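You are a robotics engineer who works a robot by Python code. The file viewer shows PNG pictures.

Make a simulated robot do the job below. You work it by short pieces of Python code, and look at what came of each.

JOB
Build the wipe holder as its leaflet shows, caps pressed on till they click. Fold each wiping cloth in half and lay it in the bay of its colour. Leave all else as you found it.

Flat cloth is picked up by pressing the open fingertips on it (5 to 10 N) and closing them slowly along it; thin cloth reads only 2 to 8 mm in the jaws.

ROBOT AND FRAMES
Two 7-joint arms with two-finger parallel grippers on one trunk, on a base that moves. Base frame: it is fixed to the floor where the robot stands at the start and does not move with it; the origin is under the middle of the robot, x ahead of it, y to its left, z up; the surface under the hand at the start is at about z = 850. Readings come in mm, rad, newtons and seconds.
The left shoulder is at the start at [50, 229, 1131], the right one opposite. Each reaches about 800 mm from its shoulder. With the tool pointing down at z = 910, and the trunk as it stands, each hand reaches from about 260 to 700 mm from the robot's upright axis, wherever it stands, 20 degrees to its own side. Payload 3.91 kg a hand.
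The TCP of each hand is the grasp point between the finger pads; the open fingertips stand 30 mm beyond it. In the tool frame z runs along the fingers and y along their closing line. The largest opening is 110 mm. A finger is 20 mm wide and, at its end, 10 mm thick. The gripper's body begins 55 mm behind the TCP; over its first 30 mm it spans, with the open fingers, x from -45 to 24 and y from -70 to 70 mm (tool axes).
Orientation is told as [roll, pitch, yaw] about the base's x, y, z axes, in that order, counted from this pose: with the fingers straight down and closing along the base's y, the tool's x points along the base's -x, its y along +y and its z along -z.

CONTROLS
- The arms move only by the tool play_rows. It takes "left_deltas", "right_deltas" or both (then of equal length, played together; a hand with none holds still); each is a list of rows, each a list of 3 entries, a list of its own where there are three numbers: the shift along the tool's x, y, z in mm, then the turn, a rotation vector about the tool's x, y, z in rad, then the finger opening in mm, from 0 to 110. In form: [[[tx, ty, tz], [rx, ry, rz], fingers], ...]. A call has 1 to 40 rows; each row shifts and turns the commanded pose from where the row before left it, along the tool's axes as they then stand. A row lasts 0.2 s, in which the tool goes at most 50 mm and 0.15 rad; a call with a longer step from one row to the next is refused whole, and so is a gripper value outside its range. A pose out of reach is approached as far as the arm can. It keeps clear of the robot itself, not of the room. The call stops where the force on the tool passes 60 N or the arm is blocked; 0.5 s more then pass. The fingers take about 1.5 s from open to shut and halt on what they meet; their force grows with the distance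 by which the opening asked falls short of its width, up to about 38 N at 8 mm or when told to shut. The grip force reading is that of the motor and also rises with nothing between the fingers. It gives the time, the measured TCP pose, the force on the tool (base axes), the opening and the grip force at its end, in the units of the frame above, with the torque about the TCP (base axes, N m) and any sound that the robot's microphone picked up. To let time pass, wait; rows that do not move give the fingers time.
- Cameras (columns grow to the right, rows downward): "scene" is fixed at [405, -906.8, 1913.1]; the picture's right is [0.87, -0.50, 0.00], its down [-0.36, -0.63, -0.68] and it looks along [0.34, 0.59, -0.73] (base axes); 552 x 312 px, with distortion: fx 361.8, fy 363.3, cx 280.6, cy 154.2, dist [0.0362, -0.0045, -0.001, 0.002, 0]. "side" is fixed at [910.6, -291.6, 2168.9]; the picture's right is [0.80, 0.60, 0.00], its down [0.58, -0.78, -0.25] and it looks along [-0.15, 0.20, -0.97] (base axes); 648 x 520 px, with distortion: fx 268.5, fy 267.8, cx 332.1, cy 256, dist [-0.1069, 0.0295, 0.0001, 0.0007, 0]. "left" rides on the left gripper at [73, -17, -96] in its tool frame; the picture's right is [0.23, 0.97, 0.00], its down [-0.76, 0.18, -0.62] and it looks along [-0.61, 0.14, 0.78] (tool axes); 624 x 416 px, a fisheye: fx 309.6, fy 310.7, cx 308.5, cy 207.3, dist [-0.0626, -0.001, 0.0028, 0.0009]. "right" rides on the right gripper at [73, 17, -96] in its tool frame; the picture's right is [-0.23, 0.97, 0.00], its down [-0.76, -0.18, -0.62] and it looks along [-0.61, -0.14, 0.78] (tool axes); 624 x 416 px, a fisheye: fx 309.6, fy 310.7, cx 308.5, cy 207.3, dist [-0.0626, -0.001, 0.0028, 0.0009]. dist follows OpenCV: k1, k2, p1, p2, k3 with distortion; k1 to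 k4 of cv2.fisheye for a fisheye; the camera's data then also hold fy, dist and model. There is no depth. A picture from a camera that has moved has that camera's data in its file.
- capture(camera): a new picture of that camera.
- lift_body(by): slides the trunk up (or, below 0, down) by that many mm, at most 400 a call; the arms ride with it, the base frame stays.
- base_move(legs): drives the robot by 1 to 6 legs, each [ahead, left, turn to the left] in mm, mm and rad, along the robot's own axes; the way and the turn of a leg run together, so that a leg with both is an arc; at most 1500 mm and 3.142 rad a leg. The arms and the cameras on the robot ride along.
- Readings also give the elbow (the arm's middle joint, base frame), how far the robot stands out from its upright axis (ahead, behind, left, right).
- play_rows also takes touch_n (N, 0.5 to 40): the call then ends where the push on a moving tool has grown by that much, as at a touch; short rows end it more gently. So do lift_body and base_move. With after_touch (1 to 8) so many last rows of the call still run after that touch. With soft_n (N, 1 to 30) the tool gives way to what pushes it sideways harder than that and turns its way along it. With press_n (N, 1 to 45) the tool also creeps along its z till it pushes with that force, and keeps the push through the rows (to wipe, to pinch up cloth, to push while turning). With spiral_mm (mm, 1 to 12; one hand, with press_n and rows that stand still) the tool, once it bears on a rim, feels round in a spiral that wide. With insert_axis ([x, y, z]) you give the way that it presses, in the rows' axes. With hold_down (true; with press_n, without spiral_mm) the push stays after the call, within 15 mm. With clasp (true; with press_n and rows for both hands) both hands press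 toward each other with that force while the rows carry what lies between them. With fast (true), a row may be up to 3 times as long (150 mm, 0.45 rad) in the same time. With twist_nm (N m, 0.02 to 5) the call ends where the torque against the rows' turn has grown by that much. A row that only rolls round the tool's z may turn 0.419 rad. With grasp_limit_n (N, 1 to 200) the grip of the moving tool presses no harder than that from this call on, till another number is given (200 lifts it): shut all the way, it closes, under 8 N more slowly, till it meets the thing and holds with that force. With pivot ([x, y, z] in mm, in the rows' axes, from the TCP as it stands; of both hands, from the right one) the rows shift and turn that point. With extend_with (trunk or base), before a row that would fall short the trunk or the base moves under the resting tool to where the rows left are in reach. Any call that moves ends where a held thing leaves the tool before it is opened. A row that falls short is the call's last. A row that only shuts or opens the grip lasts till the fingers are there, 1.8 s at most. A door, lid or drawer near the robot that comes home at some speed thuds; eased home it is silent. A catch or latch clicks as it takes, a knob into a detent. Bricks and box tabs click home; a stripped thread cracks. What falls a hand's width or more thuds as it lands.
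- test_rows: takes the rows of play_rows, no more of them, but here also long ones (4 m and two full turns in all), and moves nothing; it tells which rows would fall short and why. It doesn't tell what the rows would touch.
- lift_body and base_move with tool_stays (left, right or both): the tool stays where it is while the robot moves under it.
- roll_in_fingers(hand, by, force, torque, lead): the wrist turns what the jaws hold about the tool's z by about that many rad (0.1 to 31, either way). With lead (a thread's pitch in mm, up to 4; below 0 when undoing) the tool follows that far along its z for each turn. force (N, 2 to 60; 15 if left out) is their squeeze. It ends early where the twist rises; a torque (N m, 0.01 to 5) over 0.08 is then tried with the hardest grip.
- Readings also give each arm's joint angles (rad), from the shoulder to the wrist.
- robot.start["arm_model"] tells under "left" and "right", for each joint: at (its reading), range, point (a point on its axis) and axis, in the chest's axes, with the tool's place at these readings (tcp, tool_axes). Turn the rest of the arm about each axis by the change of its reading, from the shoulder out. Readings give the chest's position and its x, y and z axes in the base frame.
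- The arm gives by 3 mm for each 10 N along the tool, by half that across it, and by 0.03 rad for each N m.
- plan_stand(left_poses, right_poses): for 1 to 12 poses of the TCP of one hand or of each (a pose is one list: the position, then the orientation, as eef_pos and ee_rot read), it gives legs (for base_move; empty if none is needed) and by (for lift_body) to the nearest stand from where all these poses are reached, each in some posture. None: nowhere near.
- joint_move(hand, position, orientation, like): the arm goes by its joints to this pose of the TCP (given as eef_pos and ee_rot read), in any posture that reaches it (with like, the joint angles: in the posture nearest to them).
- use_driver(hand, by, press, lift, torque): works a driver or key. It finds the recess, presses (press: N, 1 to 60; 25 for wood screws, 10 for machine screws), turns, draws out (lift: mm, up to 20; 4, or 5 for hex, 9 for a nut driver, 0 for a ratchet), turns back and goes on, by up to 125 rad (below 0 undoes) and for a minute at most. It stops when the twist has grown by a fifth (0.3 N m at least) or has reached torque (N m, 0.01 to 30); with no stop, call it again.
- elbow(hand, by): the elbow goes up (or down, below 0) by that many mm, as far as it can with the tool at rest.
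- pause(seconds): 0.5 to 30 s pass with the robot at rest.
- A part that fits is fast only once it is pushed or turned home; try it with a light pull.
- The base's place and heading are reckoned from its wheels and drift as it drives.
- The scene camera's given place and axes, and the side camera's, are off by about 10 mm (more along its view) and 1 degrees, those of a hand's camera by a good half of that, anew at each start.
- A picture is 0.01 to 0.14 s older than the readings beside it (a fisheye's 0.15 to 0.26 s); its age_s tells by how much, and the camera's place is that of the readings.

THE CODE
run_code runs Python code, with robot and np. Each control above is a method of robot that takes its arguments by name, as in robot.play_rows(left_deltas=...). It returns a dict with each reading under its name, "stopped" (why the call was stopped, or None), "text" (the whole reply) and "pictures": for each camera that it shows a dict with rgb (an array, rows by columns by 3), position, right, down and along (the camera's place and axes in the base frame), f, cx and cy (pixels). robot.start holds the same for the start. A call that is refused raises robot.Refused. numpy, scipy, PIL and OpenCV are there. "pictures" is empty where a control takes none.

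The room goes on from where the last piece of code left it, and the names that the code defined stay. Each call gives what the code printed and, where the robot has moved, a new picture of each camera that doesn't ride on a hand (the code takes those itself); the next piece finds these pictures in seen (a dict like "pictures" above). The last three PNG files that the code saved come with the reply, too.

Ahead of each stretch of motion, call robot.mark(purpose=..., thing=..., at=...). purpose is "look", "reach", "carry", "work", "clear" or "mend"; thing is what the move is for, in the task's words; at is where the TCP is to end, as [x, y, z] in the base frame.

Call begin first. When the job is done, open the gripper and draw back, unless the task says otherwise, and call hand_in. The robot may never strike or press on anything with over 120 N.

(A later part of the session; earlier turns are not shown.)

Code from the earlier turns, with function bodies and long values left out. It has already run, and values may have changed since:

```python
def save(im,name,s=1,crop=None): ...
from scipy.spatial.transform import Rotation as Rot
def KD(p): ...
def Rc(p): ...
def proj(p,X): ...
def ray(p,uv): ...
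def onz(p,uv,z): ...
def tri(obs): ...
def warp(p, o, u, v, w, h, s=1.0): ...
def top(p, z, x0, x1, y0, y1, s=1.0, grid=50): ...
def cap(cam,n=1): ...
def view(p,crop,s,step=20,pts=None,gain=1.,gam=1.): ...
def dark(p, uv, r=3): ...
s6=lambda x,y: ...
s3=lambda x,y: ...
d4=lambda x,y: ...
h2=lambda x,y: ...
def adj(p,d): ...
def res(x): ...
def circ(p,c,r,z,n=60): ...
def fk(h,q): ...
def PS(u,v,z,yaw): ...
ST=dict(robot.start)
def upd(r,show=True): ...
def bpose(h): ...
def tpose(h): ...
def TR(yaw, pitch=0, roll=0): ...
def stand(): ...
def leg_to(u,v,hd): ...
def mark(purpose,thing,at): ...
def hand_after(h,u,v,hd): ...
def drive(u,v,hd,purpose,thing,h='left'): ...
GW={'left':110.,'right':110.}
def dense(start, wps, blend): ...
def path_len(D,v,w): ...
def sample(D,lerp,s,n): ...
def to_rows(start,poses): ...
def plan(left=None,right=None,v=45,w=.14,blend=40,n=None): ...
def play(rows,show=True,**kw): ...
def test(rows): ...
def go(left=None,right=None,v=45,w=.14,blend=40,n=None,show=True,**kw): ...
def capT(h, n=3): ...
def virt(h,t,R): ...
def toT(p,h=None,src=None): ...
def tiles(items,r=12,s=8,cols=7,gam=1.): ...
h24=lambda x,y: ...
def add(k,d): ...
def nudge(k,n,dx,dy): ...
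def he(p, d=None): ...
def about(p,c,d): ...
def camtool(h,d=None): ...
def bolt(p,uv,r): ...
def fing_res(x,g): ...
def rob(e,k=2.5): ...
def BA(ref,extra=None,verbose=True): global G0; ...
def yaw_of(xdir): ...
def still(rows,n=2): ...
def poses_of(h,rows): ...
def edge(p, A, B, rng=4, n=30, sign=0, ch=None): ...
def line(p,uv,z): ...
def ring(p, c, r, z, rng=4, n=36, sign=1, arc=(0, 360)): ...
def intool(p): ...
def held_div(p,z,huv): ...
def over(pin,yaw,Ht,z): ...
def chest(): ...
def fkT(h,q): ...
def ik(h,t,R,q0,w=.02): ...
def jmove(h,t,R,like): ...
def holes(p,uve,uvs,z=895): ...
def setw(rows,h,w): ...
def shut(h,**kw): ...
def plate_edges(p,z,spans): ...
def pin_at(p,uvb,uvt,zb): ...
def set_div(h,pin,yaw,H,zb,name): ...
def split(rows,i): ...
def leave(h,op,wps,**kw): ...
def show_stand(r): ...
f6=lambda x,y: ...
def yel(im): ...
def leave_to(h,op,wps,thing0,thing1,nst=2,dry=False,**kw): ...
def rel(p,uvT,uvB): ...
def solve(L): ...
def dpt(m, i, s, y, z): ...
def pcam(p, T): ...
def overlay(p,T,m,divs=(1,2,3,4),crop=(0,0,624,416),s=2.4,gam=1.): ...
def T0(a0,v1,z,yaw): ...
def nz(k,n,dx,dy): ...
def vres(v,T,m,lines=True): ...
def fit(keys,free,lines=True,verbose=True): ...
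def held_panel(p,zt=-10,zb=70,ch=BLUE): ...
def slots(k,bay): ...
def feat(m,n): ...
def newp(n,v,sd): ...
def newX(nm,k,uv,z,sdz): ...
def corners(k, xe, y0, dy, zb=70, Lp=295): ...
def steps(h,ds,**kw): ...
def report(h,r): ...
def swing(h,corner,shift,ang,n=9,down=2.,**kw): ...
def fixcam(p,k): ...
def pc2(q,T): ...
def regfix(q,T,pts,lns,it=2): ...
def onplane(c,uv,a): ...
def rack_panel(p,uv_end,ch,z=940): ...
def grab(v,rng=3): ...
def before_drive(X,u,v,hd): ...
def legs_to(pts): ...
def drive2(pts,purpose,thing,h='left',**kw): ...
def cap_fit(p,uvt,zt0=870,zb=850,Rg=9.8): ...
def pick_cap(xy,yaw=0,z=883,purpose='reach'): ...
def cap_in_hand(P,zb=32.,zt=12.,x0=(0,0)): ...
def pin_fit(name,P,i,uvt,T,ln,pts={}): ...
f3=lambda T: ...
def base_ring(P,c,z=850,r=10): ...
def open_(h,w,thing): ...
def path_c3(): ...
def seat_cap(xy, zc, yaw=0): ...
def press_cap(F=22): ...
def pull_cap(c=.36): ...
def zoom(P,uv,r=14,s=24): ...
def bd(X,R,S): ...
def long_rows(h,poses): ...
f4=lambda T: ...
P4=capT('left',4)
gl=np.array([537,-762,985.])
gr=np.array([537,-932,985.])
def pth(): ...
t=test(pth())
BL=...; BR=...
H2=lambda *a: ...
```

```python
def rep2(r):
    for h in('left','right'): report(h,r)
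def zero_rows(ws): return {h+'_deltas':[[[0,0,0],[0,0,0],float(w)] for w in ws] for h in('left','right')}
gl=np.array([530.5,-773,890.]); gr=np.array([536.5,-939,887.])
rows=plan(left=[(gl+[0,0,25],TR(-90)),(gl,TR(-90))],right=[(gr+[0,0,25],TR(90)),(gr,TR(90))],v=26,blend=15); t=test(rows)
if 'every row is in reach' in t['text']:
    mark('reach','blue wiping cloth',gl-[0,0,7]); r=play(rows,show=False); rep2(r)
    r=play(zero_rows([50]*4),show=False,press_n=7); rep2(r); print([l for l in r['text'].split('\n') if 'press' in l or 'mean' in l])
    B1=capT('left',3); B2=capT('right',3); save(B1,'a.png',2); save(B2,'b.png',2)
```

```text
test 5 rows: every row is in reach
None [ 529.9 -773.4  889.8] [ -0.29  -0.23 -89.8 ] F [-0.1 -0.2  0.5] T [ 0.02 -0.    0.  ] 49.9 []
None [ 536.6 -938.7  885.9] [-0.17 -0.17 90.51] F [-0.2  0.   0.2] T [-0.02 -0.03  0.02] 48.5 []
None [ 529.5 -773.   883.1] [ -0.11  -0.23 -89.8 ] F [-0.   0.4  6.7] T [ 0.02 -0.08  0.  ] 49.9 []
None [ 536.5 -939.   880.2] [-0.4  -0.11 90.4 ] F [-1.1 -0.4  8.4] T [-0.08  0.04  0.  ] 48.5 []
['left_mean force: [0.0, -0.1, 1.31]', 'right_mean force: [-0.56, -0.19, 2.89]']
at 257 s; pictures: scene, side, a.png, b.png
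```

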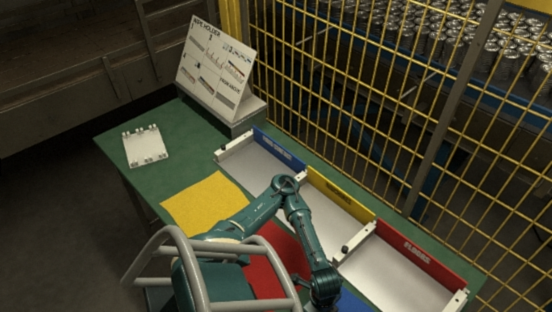

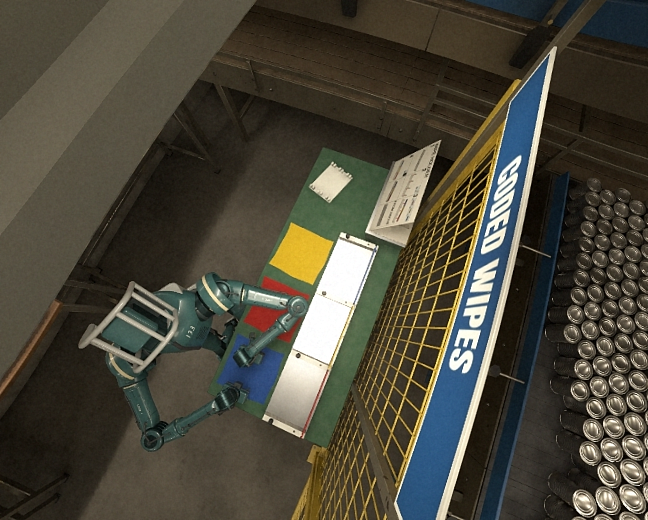

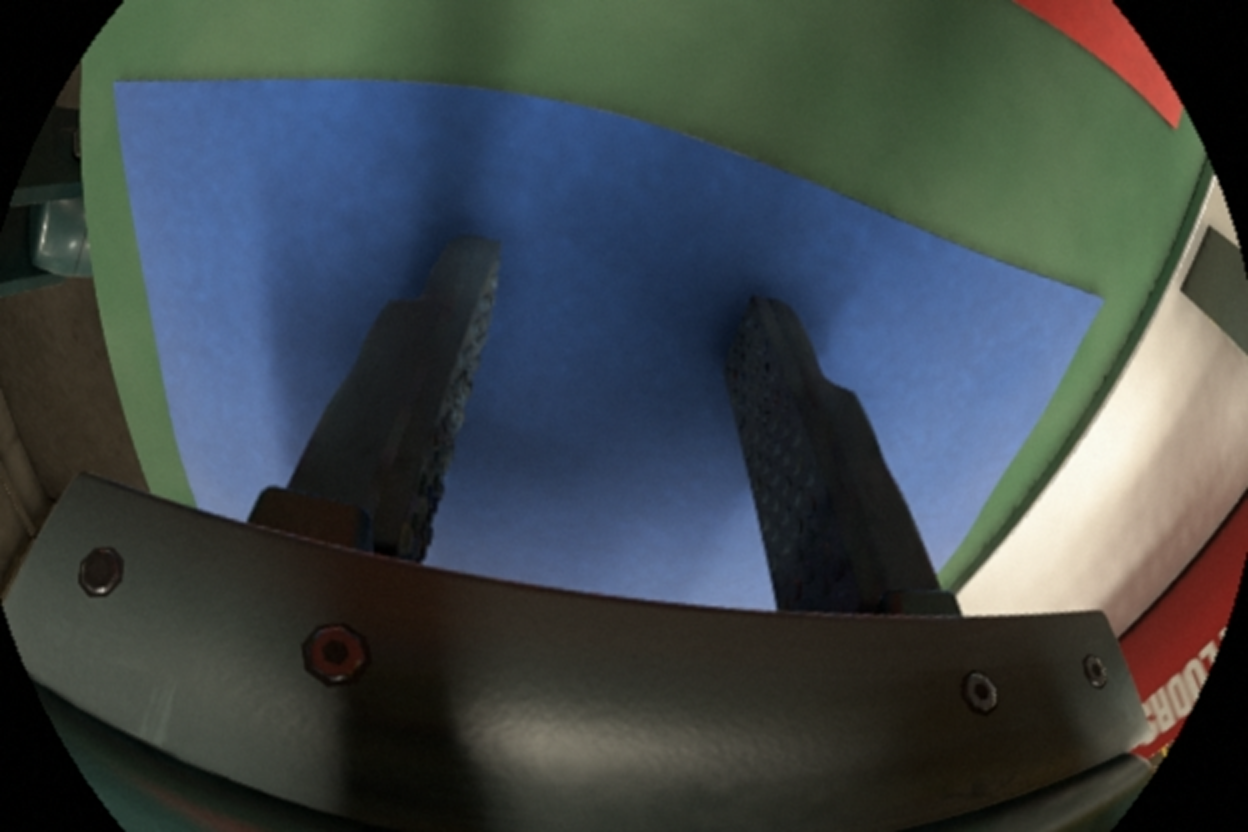

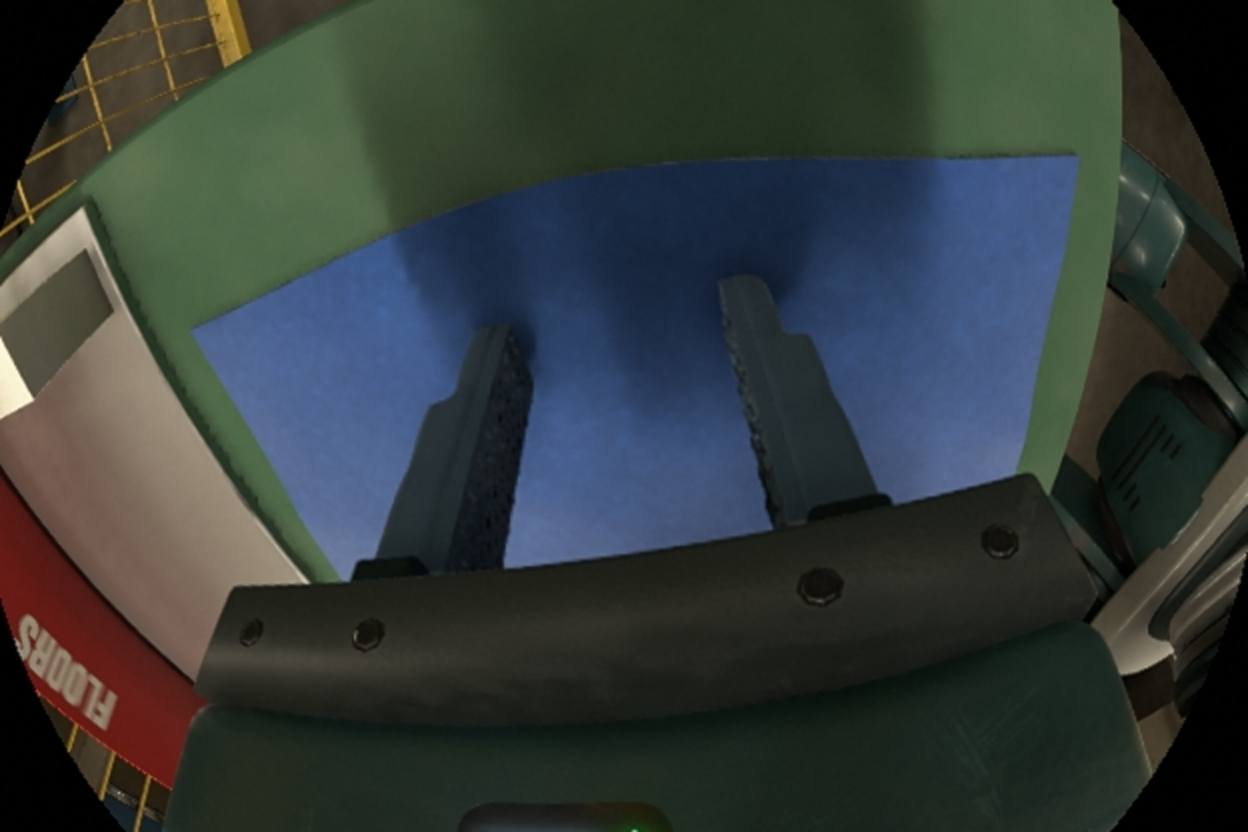

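```python
print(onz(he(B1),H2((114,82),(1103,298)),853.1).round(1),onz(he(B2),H2((1078,155),(192,329)),850.2).round(1))
mark('work','blue wiping cloth',tpose('left')[0])
r=play(zero_rows([46,42,38,34,30,26,22,18,14,0]),show=False,press_n=7); rep2(r); print(ST['left_gripper_force'],ST['right_gripper_force'],ST['time'])
B3=capT('left',4); B4=capT('right',4); save(B3,'a.png',2); save(B4,'b.png',2)
```

```text
[[ 403.5 -732.9  853.1]
 [ 651.4 -732.1  853.1]] [[ 410.4 -972.8  850.2]
 [ 658.5 -971.8  850.2]]
None [ 530.2 -773.7  883. ] [  0.    -0.11 -90.03] F [ 1.3 -0.6  8.2] T [-0.03 -0.08 -0.01] 2.3 []
None [ 536.  -938.7  880.4] [-0.11 -0.29 90.4 ] F [-2.3  0.5  6.3] T [-0.03  0.04 -0.01] 2.3 []
38.2 38.8 261.2
at 261 s; pictures: scene, side, a.png, b.png
```

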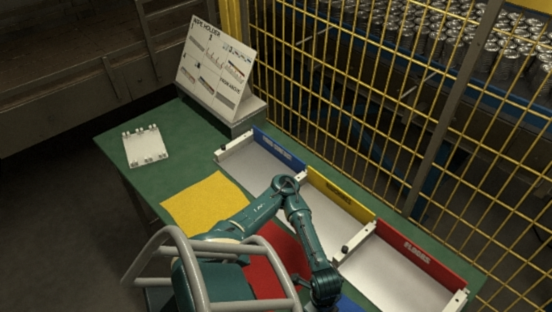

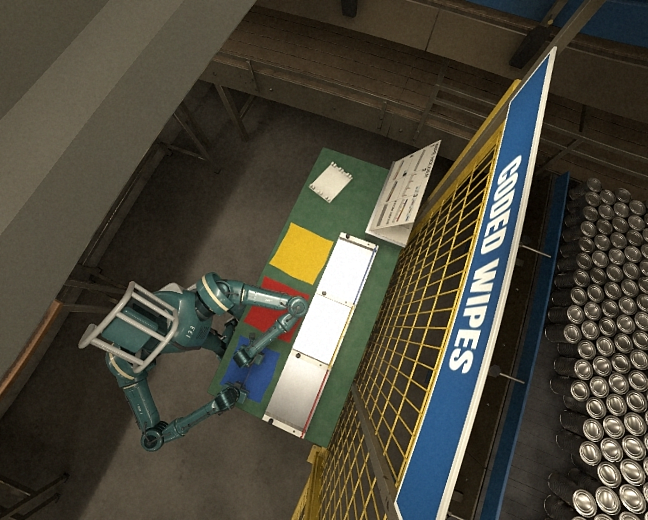

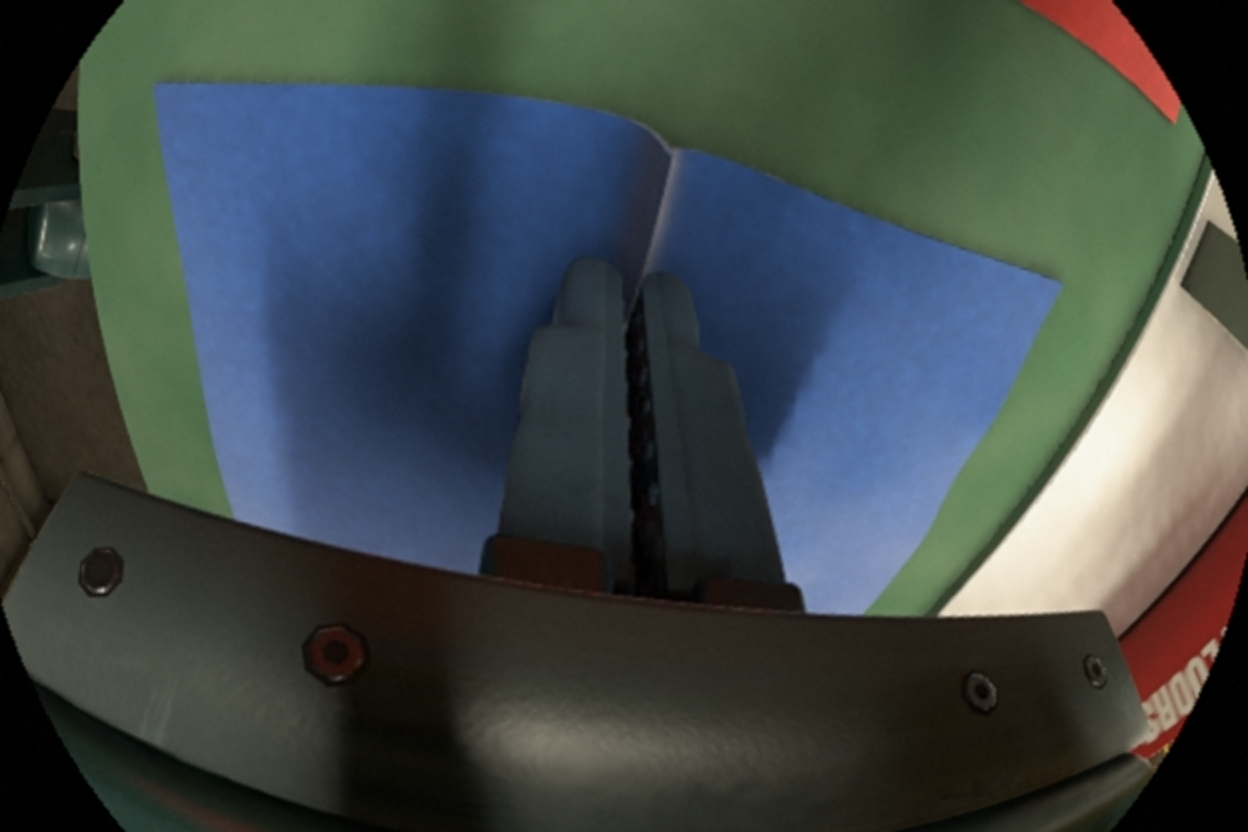

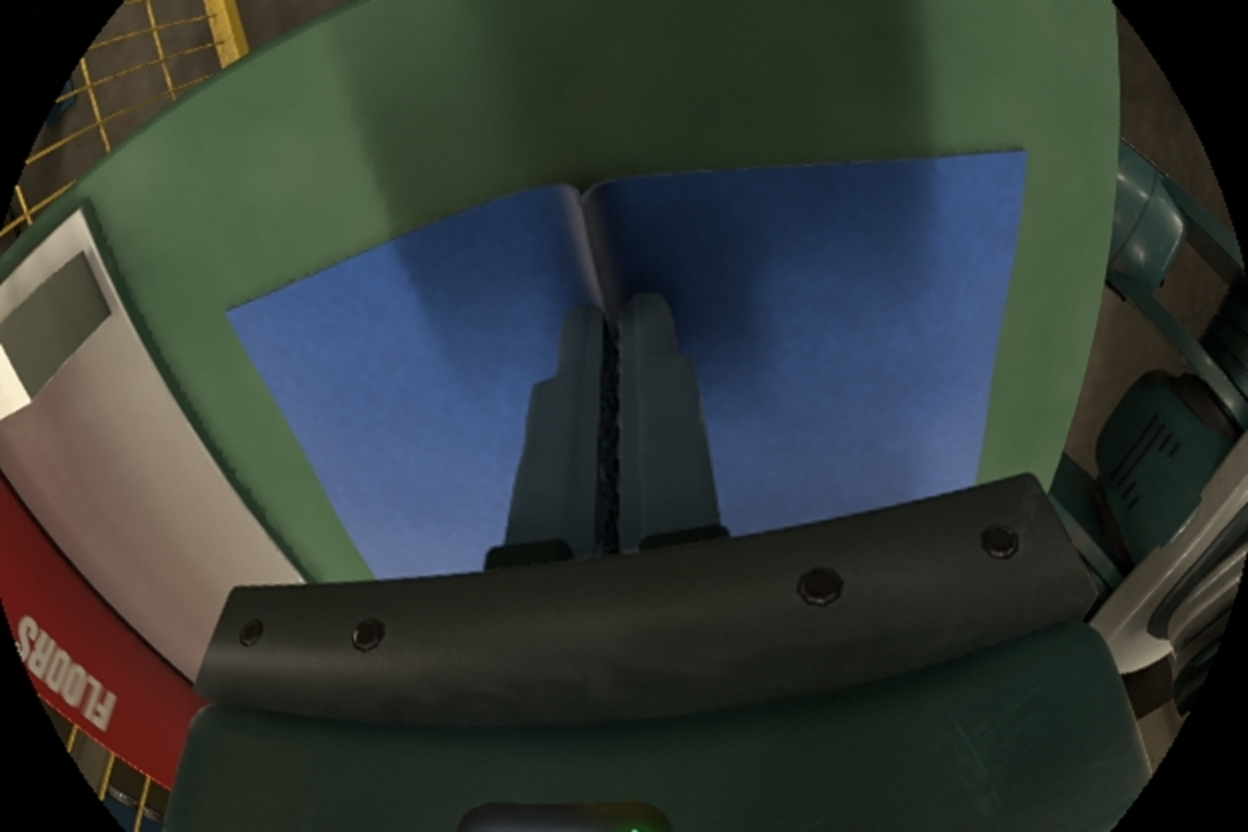

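```python
print(onz(he(B3),H2((155,84),(1061,284)),853.1).round(1),onz(he(B4),H2((1026,150),(227,310)),850.2).round(1))
def pair(mid,half,hd=0,pitch=0,dz=0):
    # the two hands either side of mid (fingertip point); the fold line turned by hd; fingers leaning away by pitch
    Z=Rot.from_euler('z',hd,degrees=True).as_matrix(); o=[]
    for s,y in((1,-90),(-1,90)):
        R=Z@TR(y,pitch); o.append((np.array(mid,float)+Z@[0,s*half,0]+[0,0,s*dz]-R@[0,0,30],R))
    return o
pl,Rl=tpose('left'); pr,Rr=tpose('right')
a=plan(left=[(pl+[0,-.5,16],TR(-90))],right=[(pr+[0,.5,16],TR(90))],v=8)
L=[(pl+[0,-2,177],TR(-90))]; Rt=[(pr+[0,2,177],TR(90))]
zs=[4,10,18,30,45,62,80,98,116,134,152,167,177]
rows={h+'_deltas':to_rows((p,R_),[(p+[0,s*2*z/177,z],TR(y),0) for z in zs]) for h,p,R_,s,y in(('left',pl,Rl,-1,-90),('right',pr,Rr,1,90))}
t=test(rows)
if 'every row is in reach' in t['text']:
    mark('work','blue wiping cloth',pl+[0,0,177]); r=play(still(rows,2),show=False); rep2(r)
    B5=capT('left',4); B6=capT('right',4); save(B5,'a.png',2); save(B6,'b.png',2)
```

```text
[[ 419.4 -734.8  853.1]
 [ 633.4 -735.7  853.1]] [[ 428.4 -973.5  850.2]
 [ 639.4 -973.1  850.2]]
test 13 rows: every row is in reach
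None [ 531.1 -775.8 1058.1] [ -0.29   0.17 -89.68] F [ 0.1 -0.4 -0.1] T [ 0.04  0.01 -0.01] 2.3 []
None [ 536.8 -936.  1054.4] [ 0.    0.29 89.88] F [0. 0. 0.] T [ 0.01 -0.01  0.01] 2.3 []
at 265 s; pictures: scene, side, a.png, b.png
```

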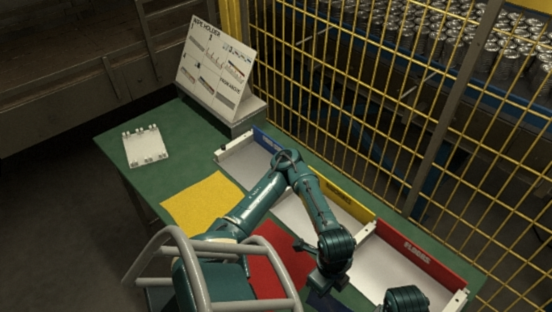

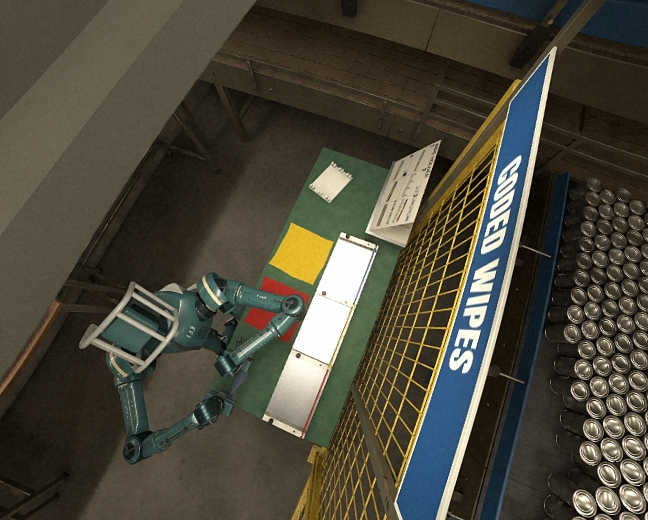

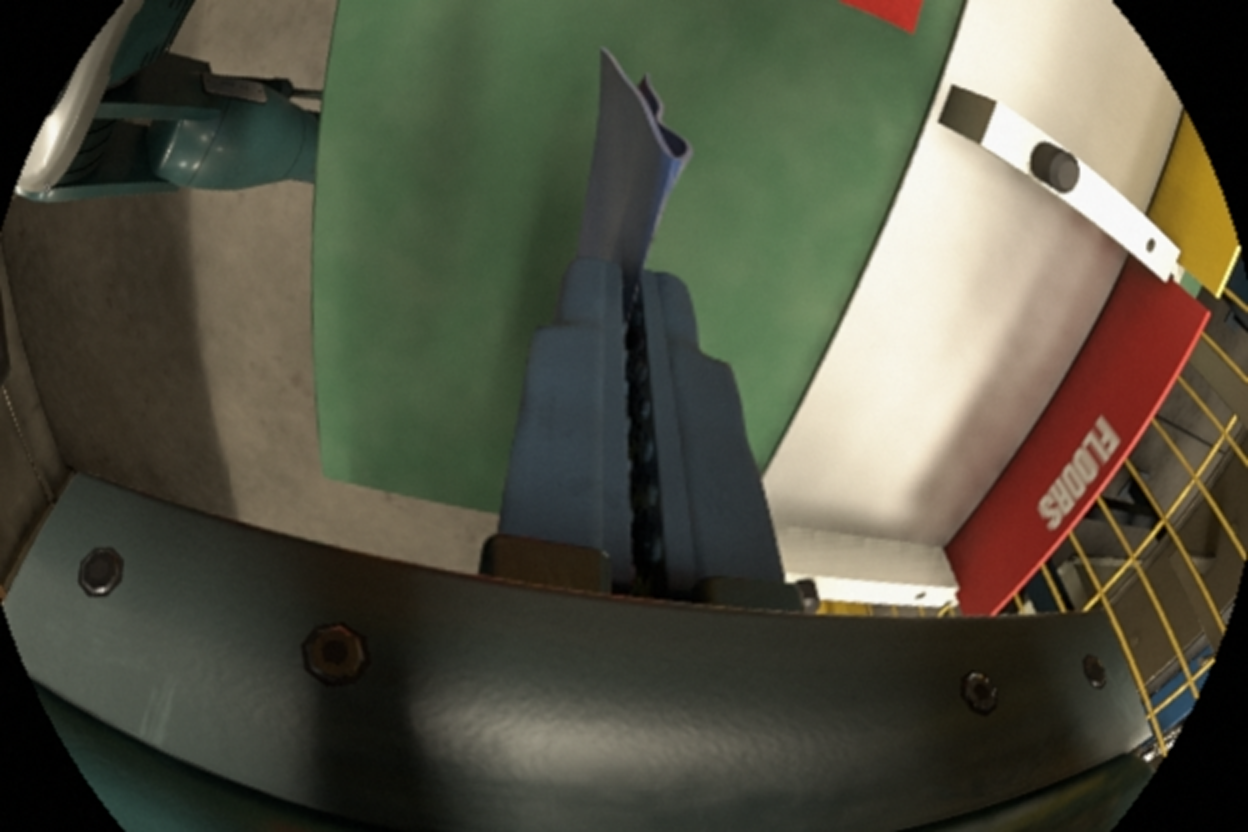

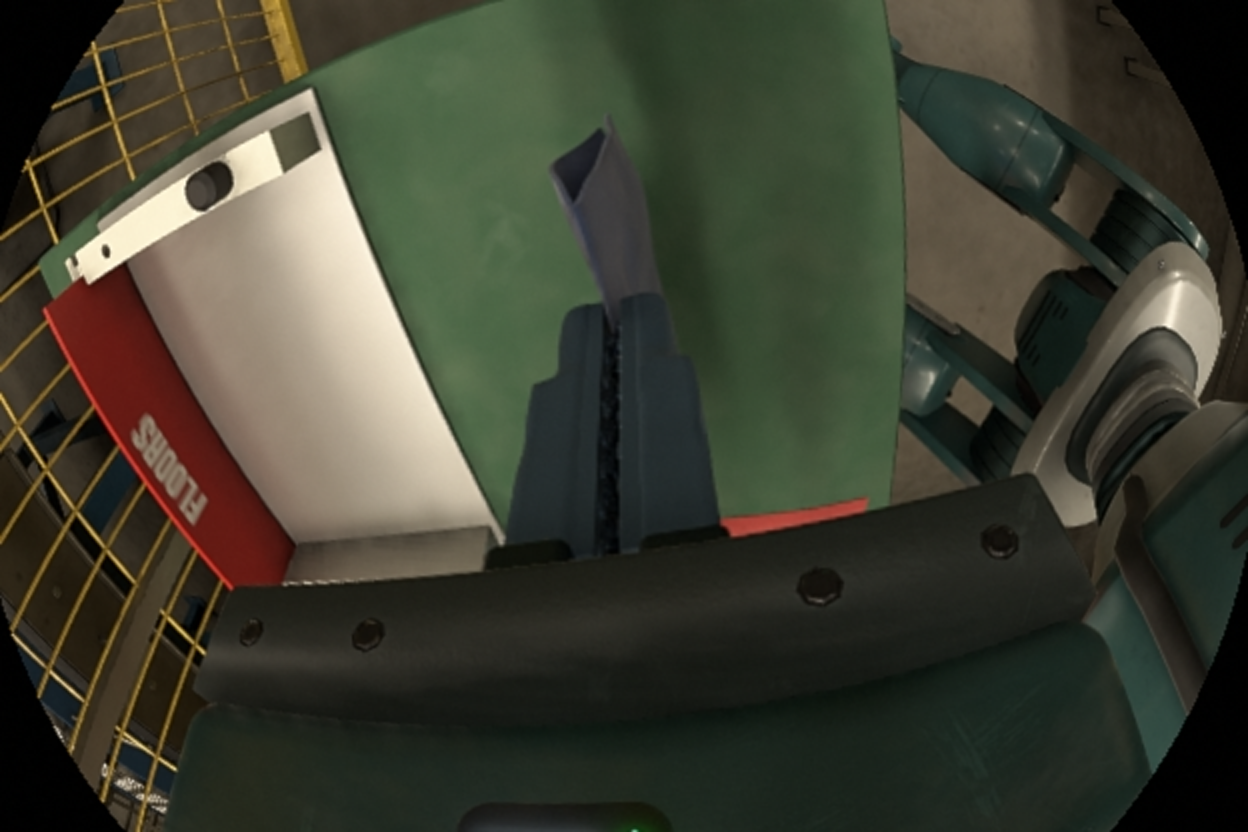

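```python
r=drive(195,-280,0,'carry','blue wiping cloth','left')
B5=capT('left',4); B6=capT('right',4); save(B5,'a.png',2); save(B6,'b.png',2)
```

```text
t 268.9 stopped: None
left [ 508.  -133.1 1057.9] [ -0.29   0.17 -59.37] F [-0.  -0.2  0.1] w 2.3 g 37.7 q [ 1.74  0.73 -1.31  2.25  1.92 -1.78  0.53]
right [ 594.7 -268.9 1054.3] [  0.     0.4  120.19] F [-0.1  0.   0.2] w 2.1 g 37.8 q [ 1.72  0.28 -1.39  1.74  1.75 -1.77 -0.61]
['stops so far: 2']
(array([ 201.5, -263.2, 1133.3]), 0.14) [261.0, -206.3, 0.249]
at 269 s; pictures: scene, side, a.png, b.png
```

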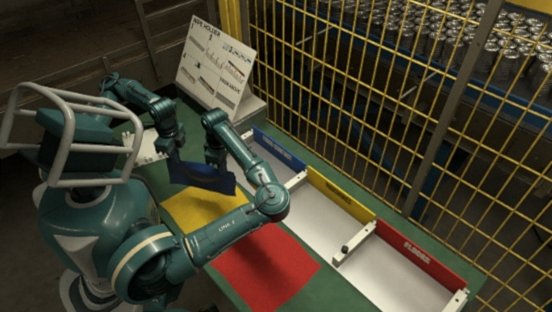

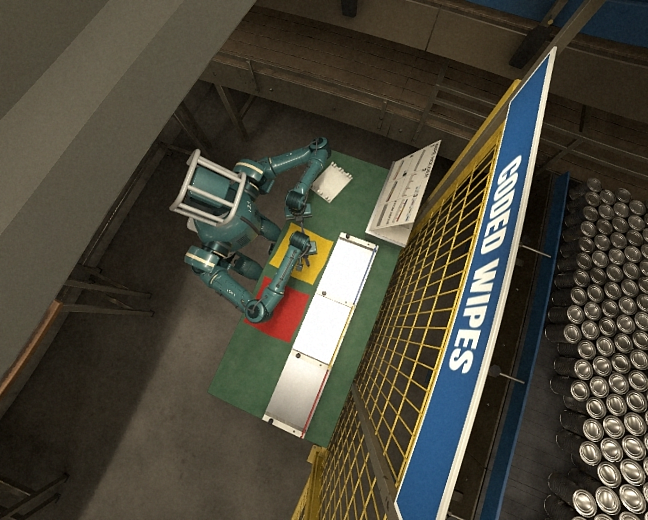

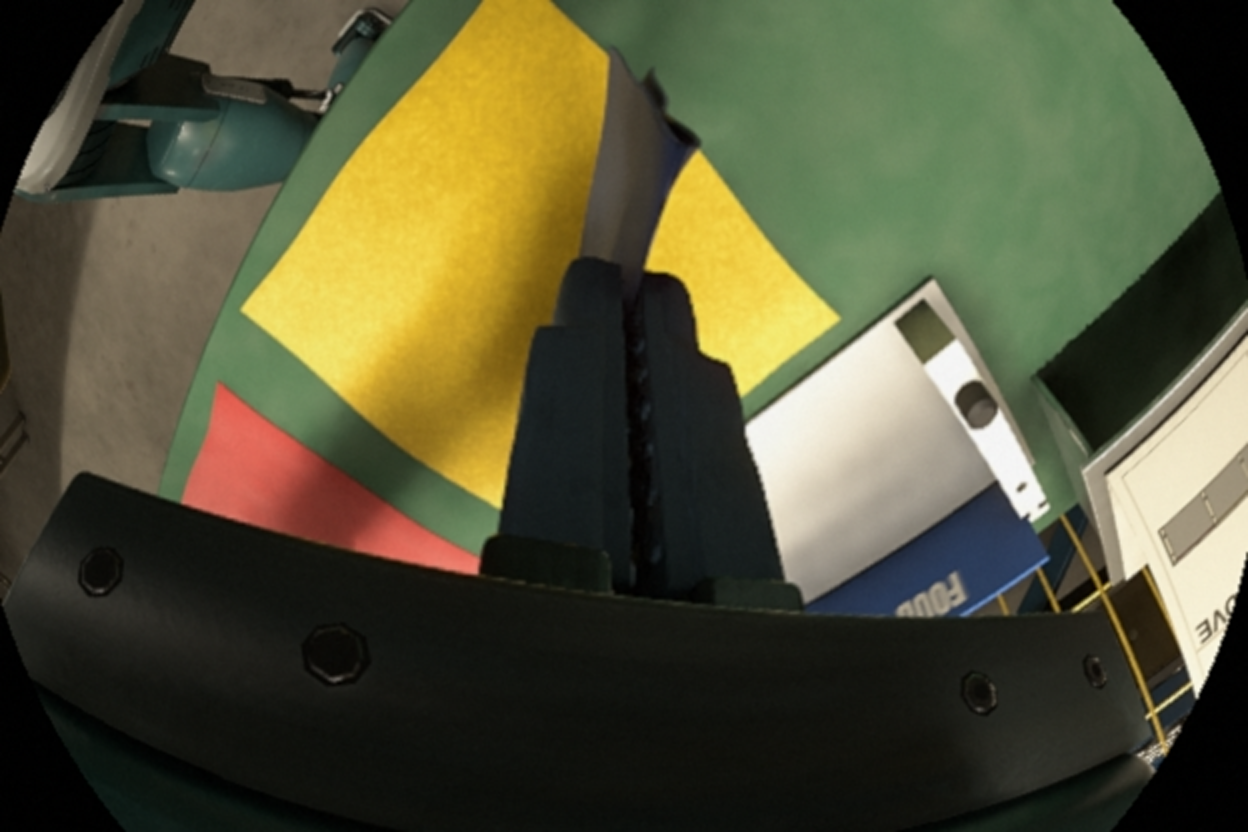

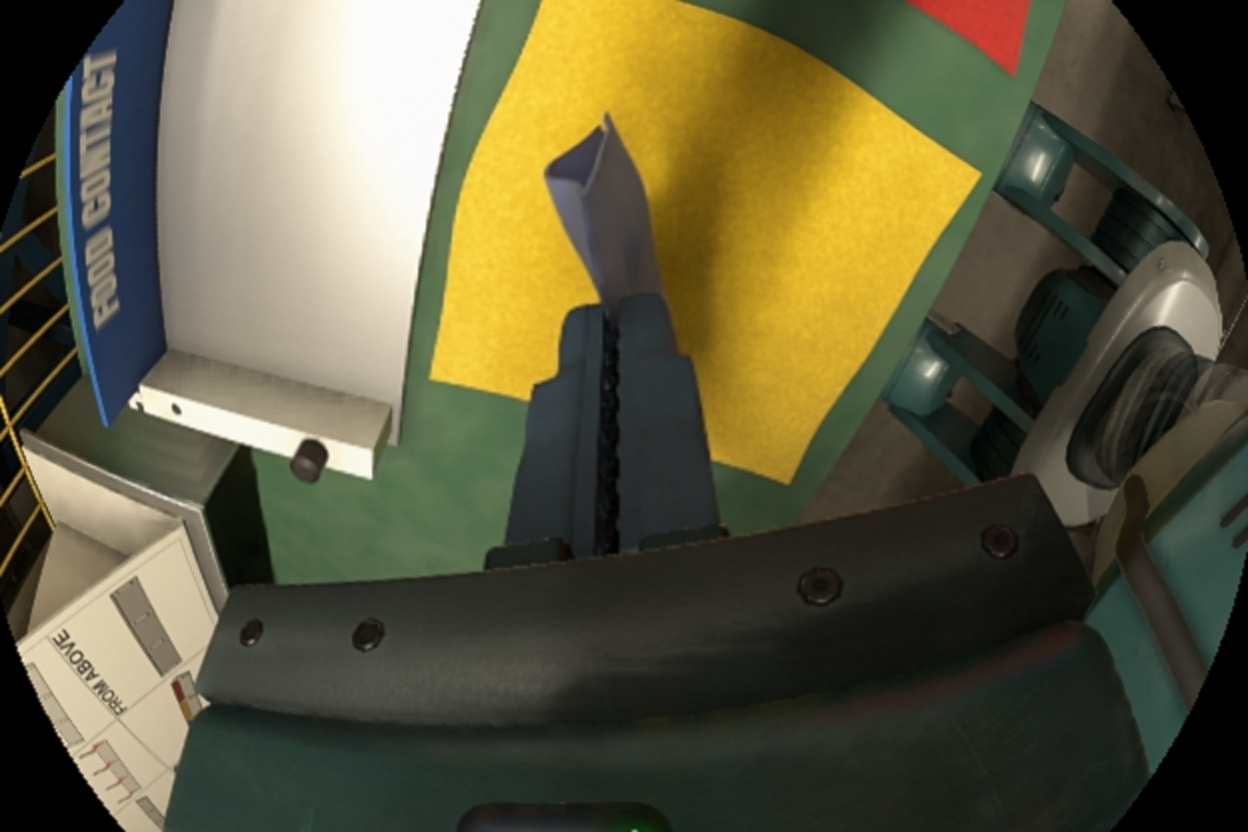

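```python
save(np.hstack([top(he(B5),855,380,900,-460,0,1.5),top(he(B6),855,380,900,-460,0,1.5)]),'a.png')
save(view(seen['scene'],(150,120,270,220),10,gam=.6),'b.png')
print(onz(he(B5),H2((932,279),(895,318),(921,302)),855).round(1),onz(he(B5),H2((983,412)),921).round(1))
print(onz(he(B6),H2((398,444),(390,406),(168,349)),855).round(1),onz(he(B6),H2((305,468)),921).round(1))
```

```text
[[683.  -60.2 855. ]
 [688.2 -92.1 855. ]
 [690.8 -73.6 855. ]] [[723.1 -80.2 921. ]]
[[683.  -53.5 855. ]
 [690.8 -84.1 855. ]
 [874.4 -81.1 855. ]] [[725.  -79.5 921. ]]
at 269 s; pictures: a.png, b.png
```

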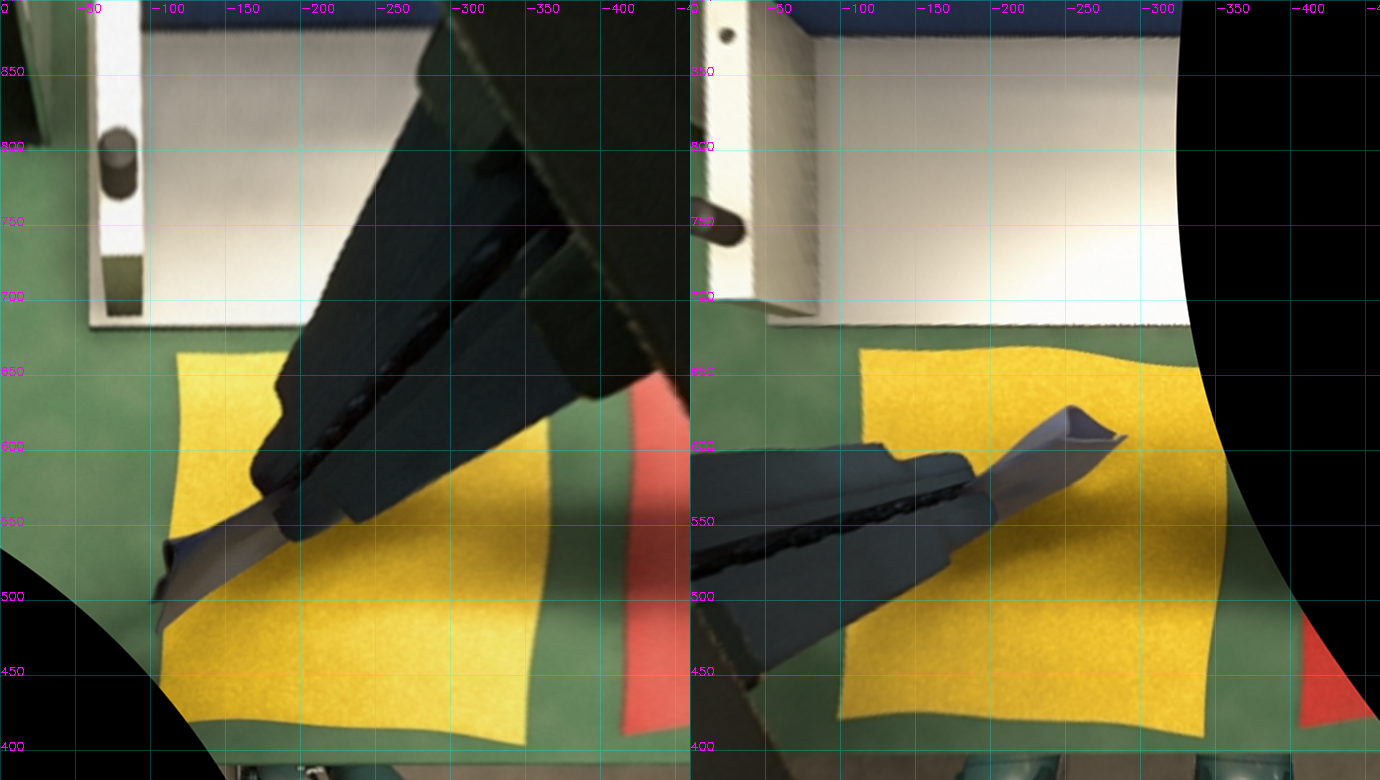

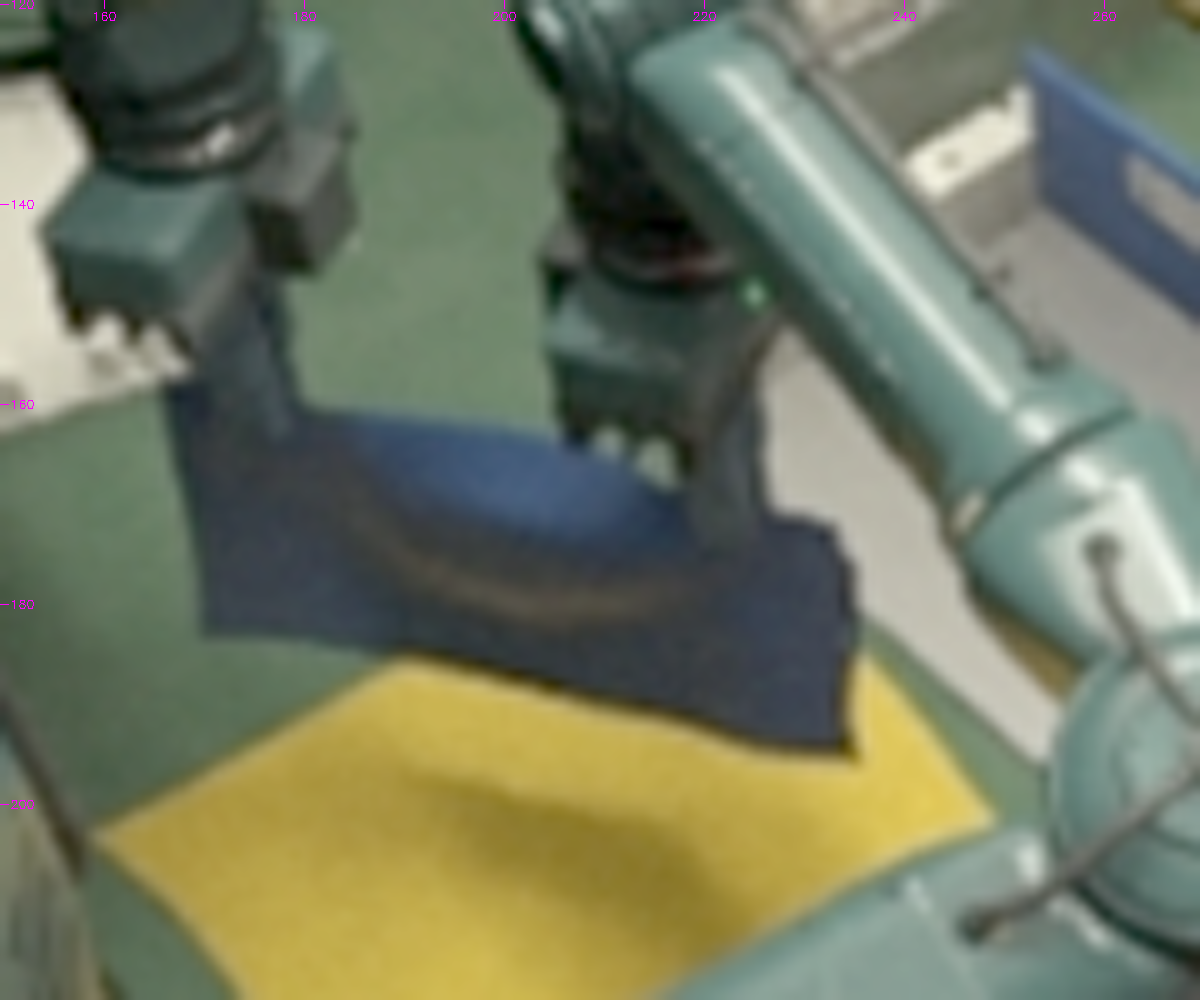

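```python
from scipy.ndimage import gaussian_filter1d
from scipy.spatial.transform import Slerp
def tipP(h,tip,pitch,hd=0):
    R=Rot.from_euler('z',hd,degrees=True).as_matrix()@TR(-90 if h=='left' else 90,pitch); return np.array(tip,float)-R@[0,0,30],R
def plan2(keys,v=35,w=.1,sm=20,start=None,ws=None,n=None):
    # keys: [((pl,Rl),(pr,Rr)),...]; both hands share one clock; corners rounded over sm mm
    K=[start or (tpose('left'),tpose('right'))]+list(keys); t=[0]
    for a,b in zip(K,K[1:]): t.append(t[-1]+max(max(np.linalg.norm(b[i][0]-a[i][0])/v,Rot.from_matrix(a[i][1].T@b[i][1]).magnitude()/w) for i in(0,1)))
    t=np.array(t); N=n or int(np.ceil(t[-1]))+1; k=np.ones(N); k[0]=k[-1]=.5; tt=np.cumsum(k)/k.sum()*t[-1]; td=np.linspace(0,t[-1],600); rows={}
    for i,h in enumerate(('left','right')):
        P=np.array([np.interp(td,t,[q[i][0][j] for q in K]) for j in range(3)]).T; sg=max(sm/v/(td[1]),.01); m=min(int(4*sg)+1,598)
        Pe=np.vstack([2*P[0]-P[m:0:-1],P,2*P[-1]-P[-2:-m-2:-1]]); P=gaussian_filter1d(Pe,sg,axis=0)[m:-m]
        sl=Slerp(t,Rot.from_matrix([q[i][1] for q in K])); W=np.interp(tt,t,[GW[h]]+list(ws)) if ws else [GW[h]]*N
        rows[h+'_deltas']=to_rows(K[0][i],[(np.array([np.interp(x,td,P[:,j]) for j in range(3)]),sl(min(x,t[-1])).as_matrix(),w_) for x,w_ in zip(tt,W)])
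    return rows
def two(u,z,pitch,vl,vr,dz=1.5,du=0): return (tipP('left',[u+du,vl,z+dz],pitch),tipP('right',[u-du,vr,z-dz],pitch))
def spacing(rows):
    o=[]
    for h in('left','right'):
        p,R=tpose(h); q=[]
        for a,b,c in rows[h+'_deltas']: p=p+R@a; R=R@Rot.from_rotvec(b).as_matrix(); q.append(p+R@[0,0,30])
        o.append(np.array(q))
    return np.linalg.norm(o[0]-o[1],axis=1).round(1),((o[0]+o[1])/2).round()
vl,vr=-148.5,-310
k2=[two(690,1026,15,vl,vr),two(800,1015,30,vl,vr),two(836,992,35,vl,vr)]
rows=plan2(k2,v=36,w=.1); print(*spacing(rows)); t=test(rows)
lay=[two(836,970,36,vl,vr),two(800,922,40,vl,vr),two(755,888,44,vl,vr),two(724,875,45,vl,vr)]
test(plan2(k2+lay,v=45,w=.14))
```

```text
[159.7 157.  155.4 155.1 156.  158.  160.5 161.5 161.5 161.5 161.5 161.5] [[ 562. -203. 1026.]
 [ 583. -207. 1026.]
 [ 604. -211. 1026.]
 [ 625. -216. 1026.]
 [ 647. -220. 1026.]
 [ 668. -224. 1026.]
 [ 691. -228. 1025.]
 [ 723. -229. 1022.]
 [ 757. -229. 1019.]
 [ 791. -229. 1014.]
 [ 822. -229. 1001.]
 [ 836. -229.  992.]]
test 12 rows: every row is in reach
test 13 rows: every row is in reach
at 270 s; pictures: scene, side
```

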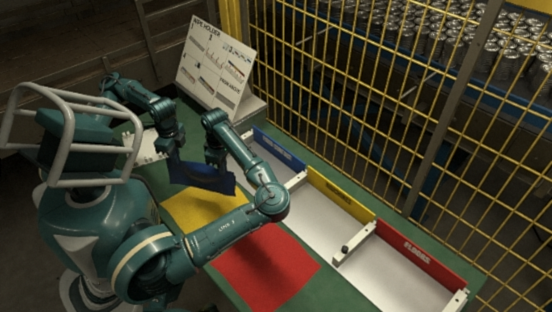

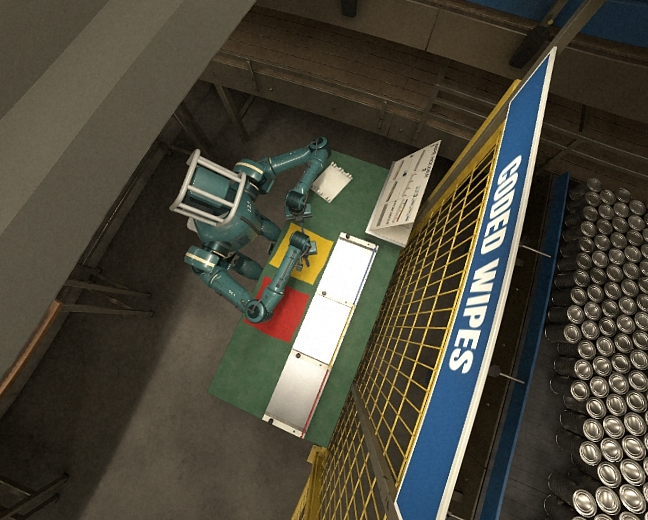

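```python
mark('carry','blue wiping cloth',k2[-1][0][0]); r=play(still(rows,3))
B5=capT('left',4); B6=capT('right',4); save(B5,'a.png',2); save(B6,'b.png',2)
```

```text
t 273.0 stopped: None
left [ 819.4 -150.  1017.2] [ 34.89   0.11 -90.2 ] F [-0.2  0.3  0.2] w 2.3 g 38.1 q [ 1.62  0.48 -1.52  1.49  1.09 -1.33 -0.52]
right [ 818.6 -310.2 1014.1] [-34.89   0.    89.83] F [-0.   0.2  0.1] w 2.3 g 38.3 q [ 1.66  0.3  -1.58  1.39  1.1  -1.33 -0.42]
["left joints allow a turn about the tool's z of: [2.618, -4.538]", "right joints allow a turn about the tool's z of: [4.363, -2.618]", 'stops so far: 2']
at 273 s; pictures: scene, side, a.png, b.png
```

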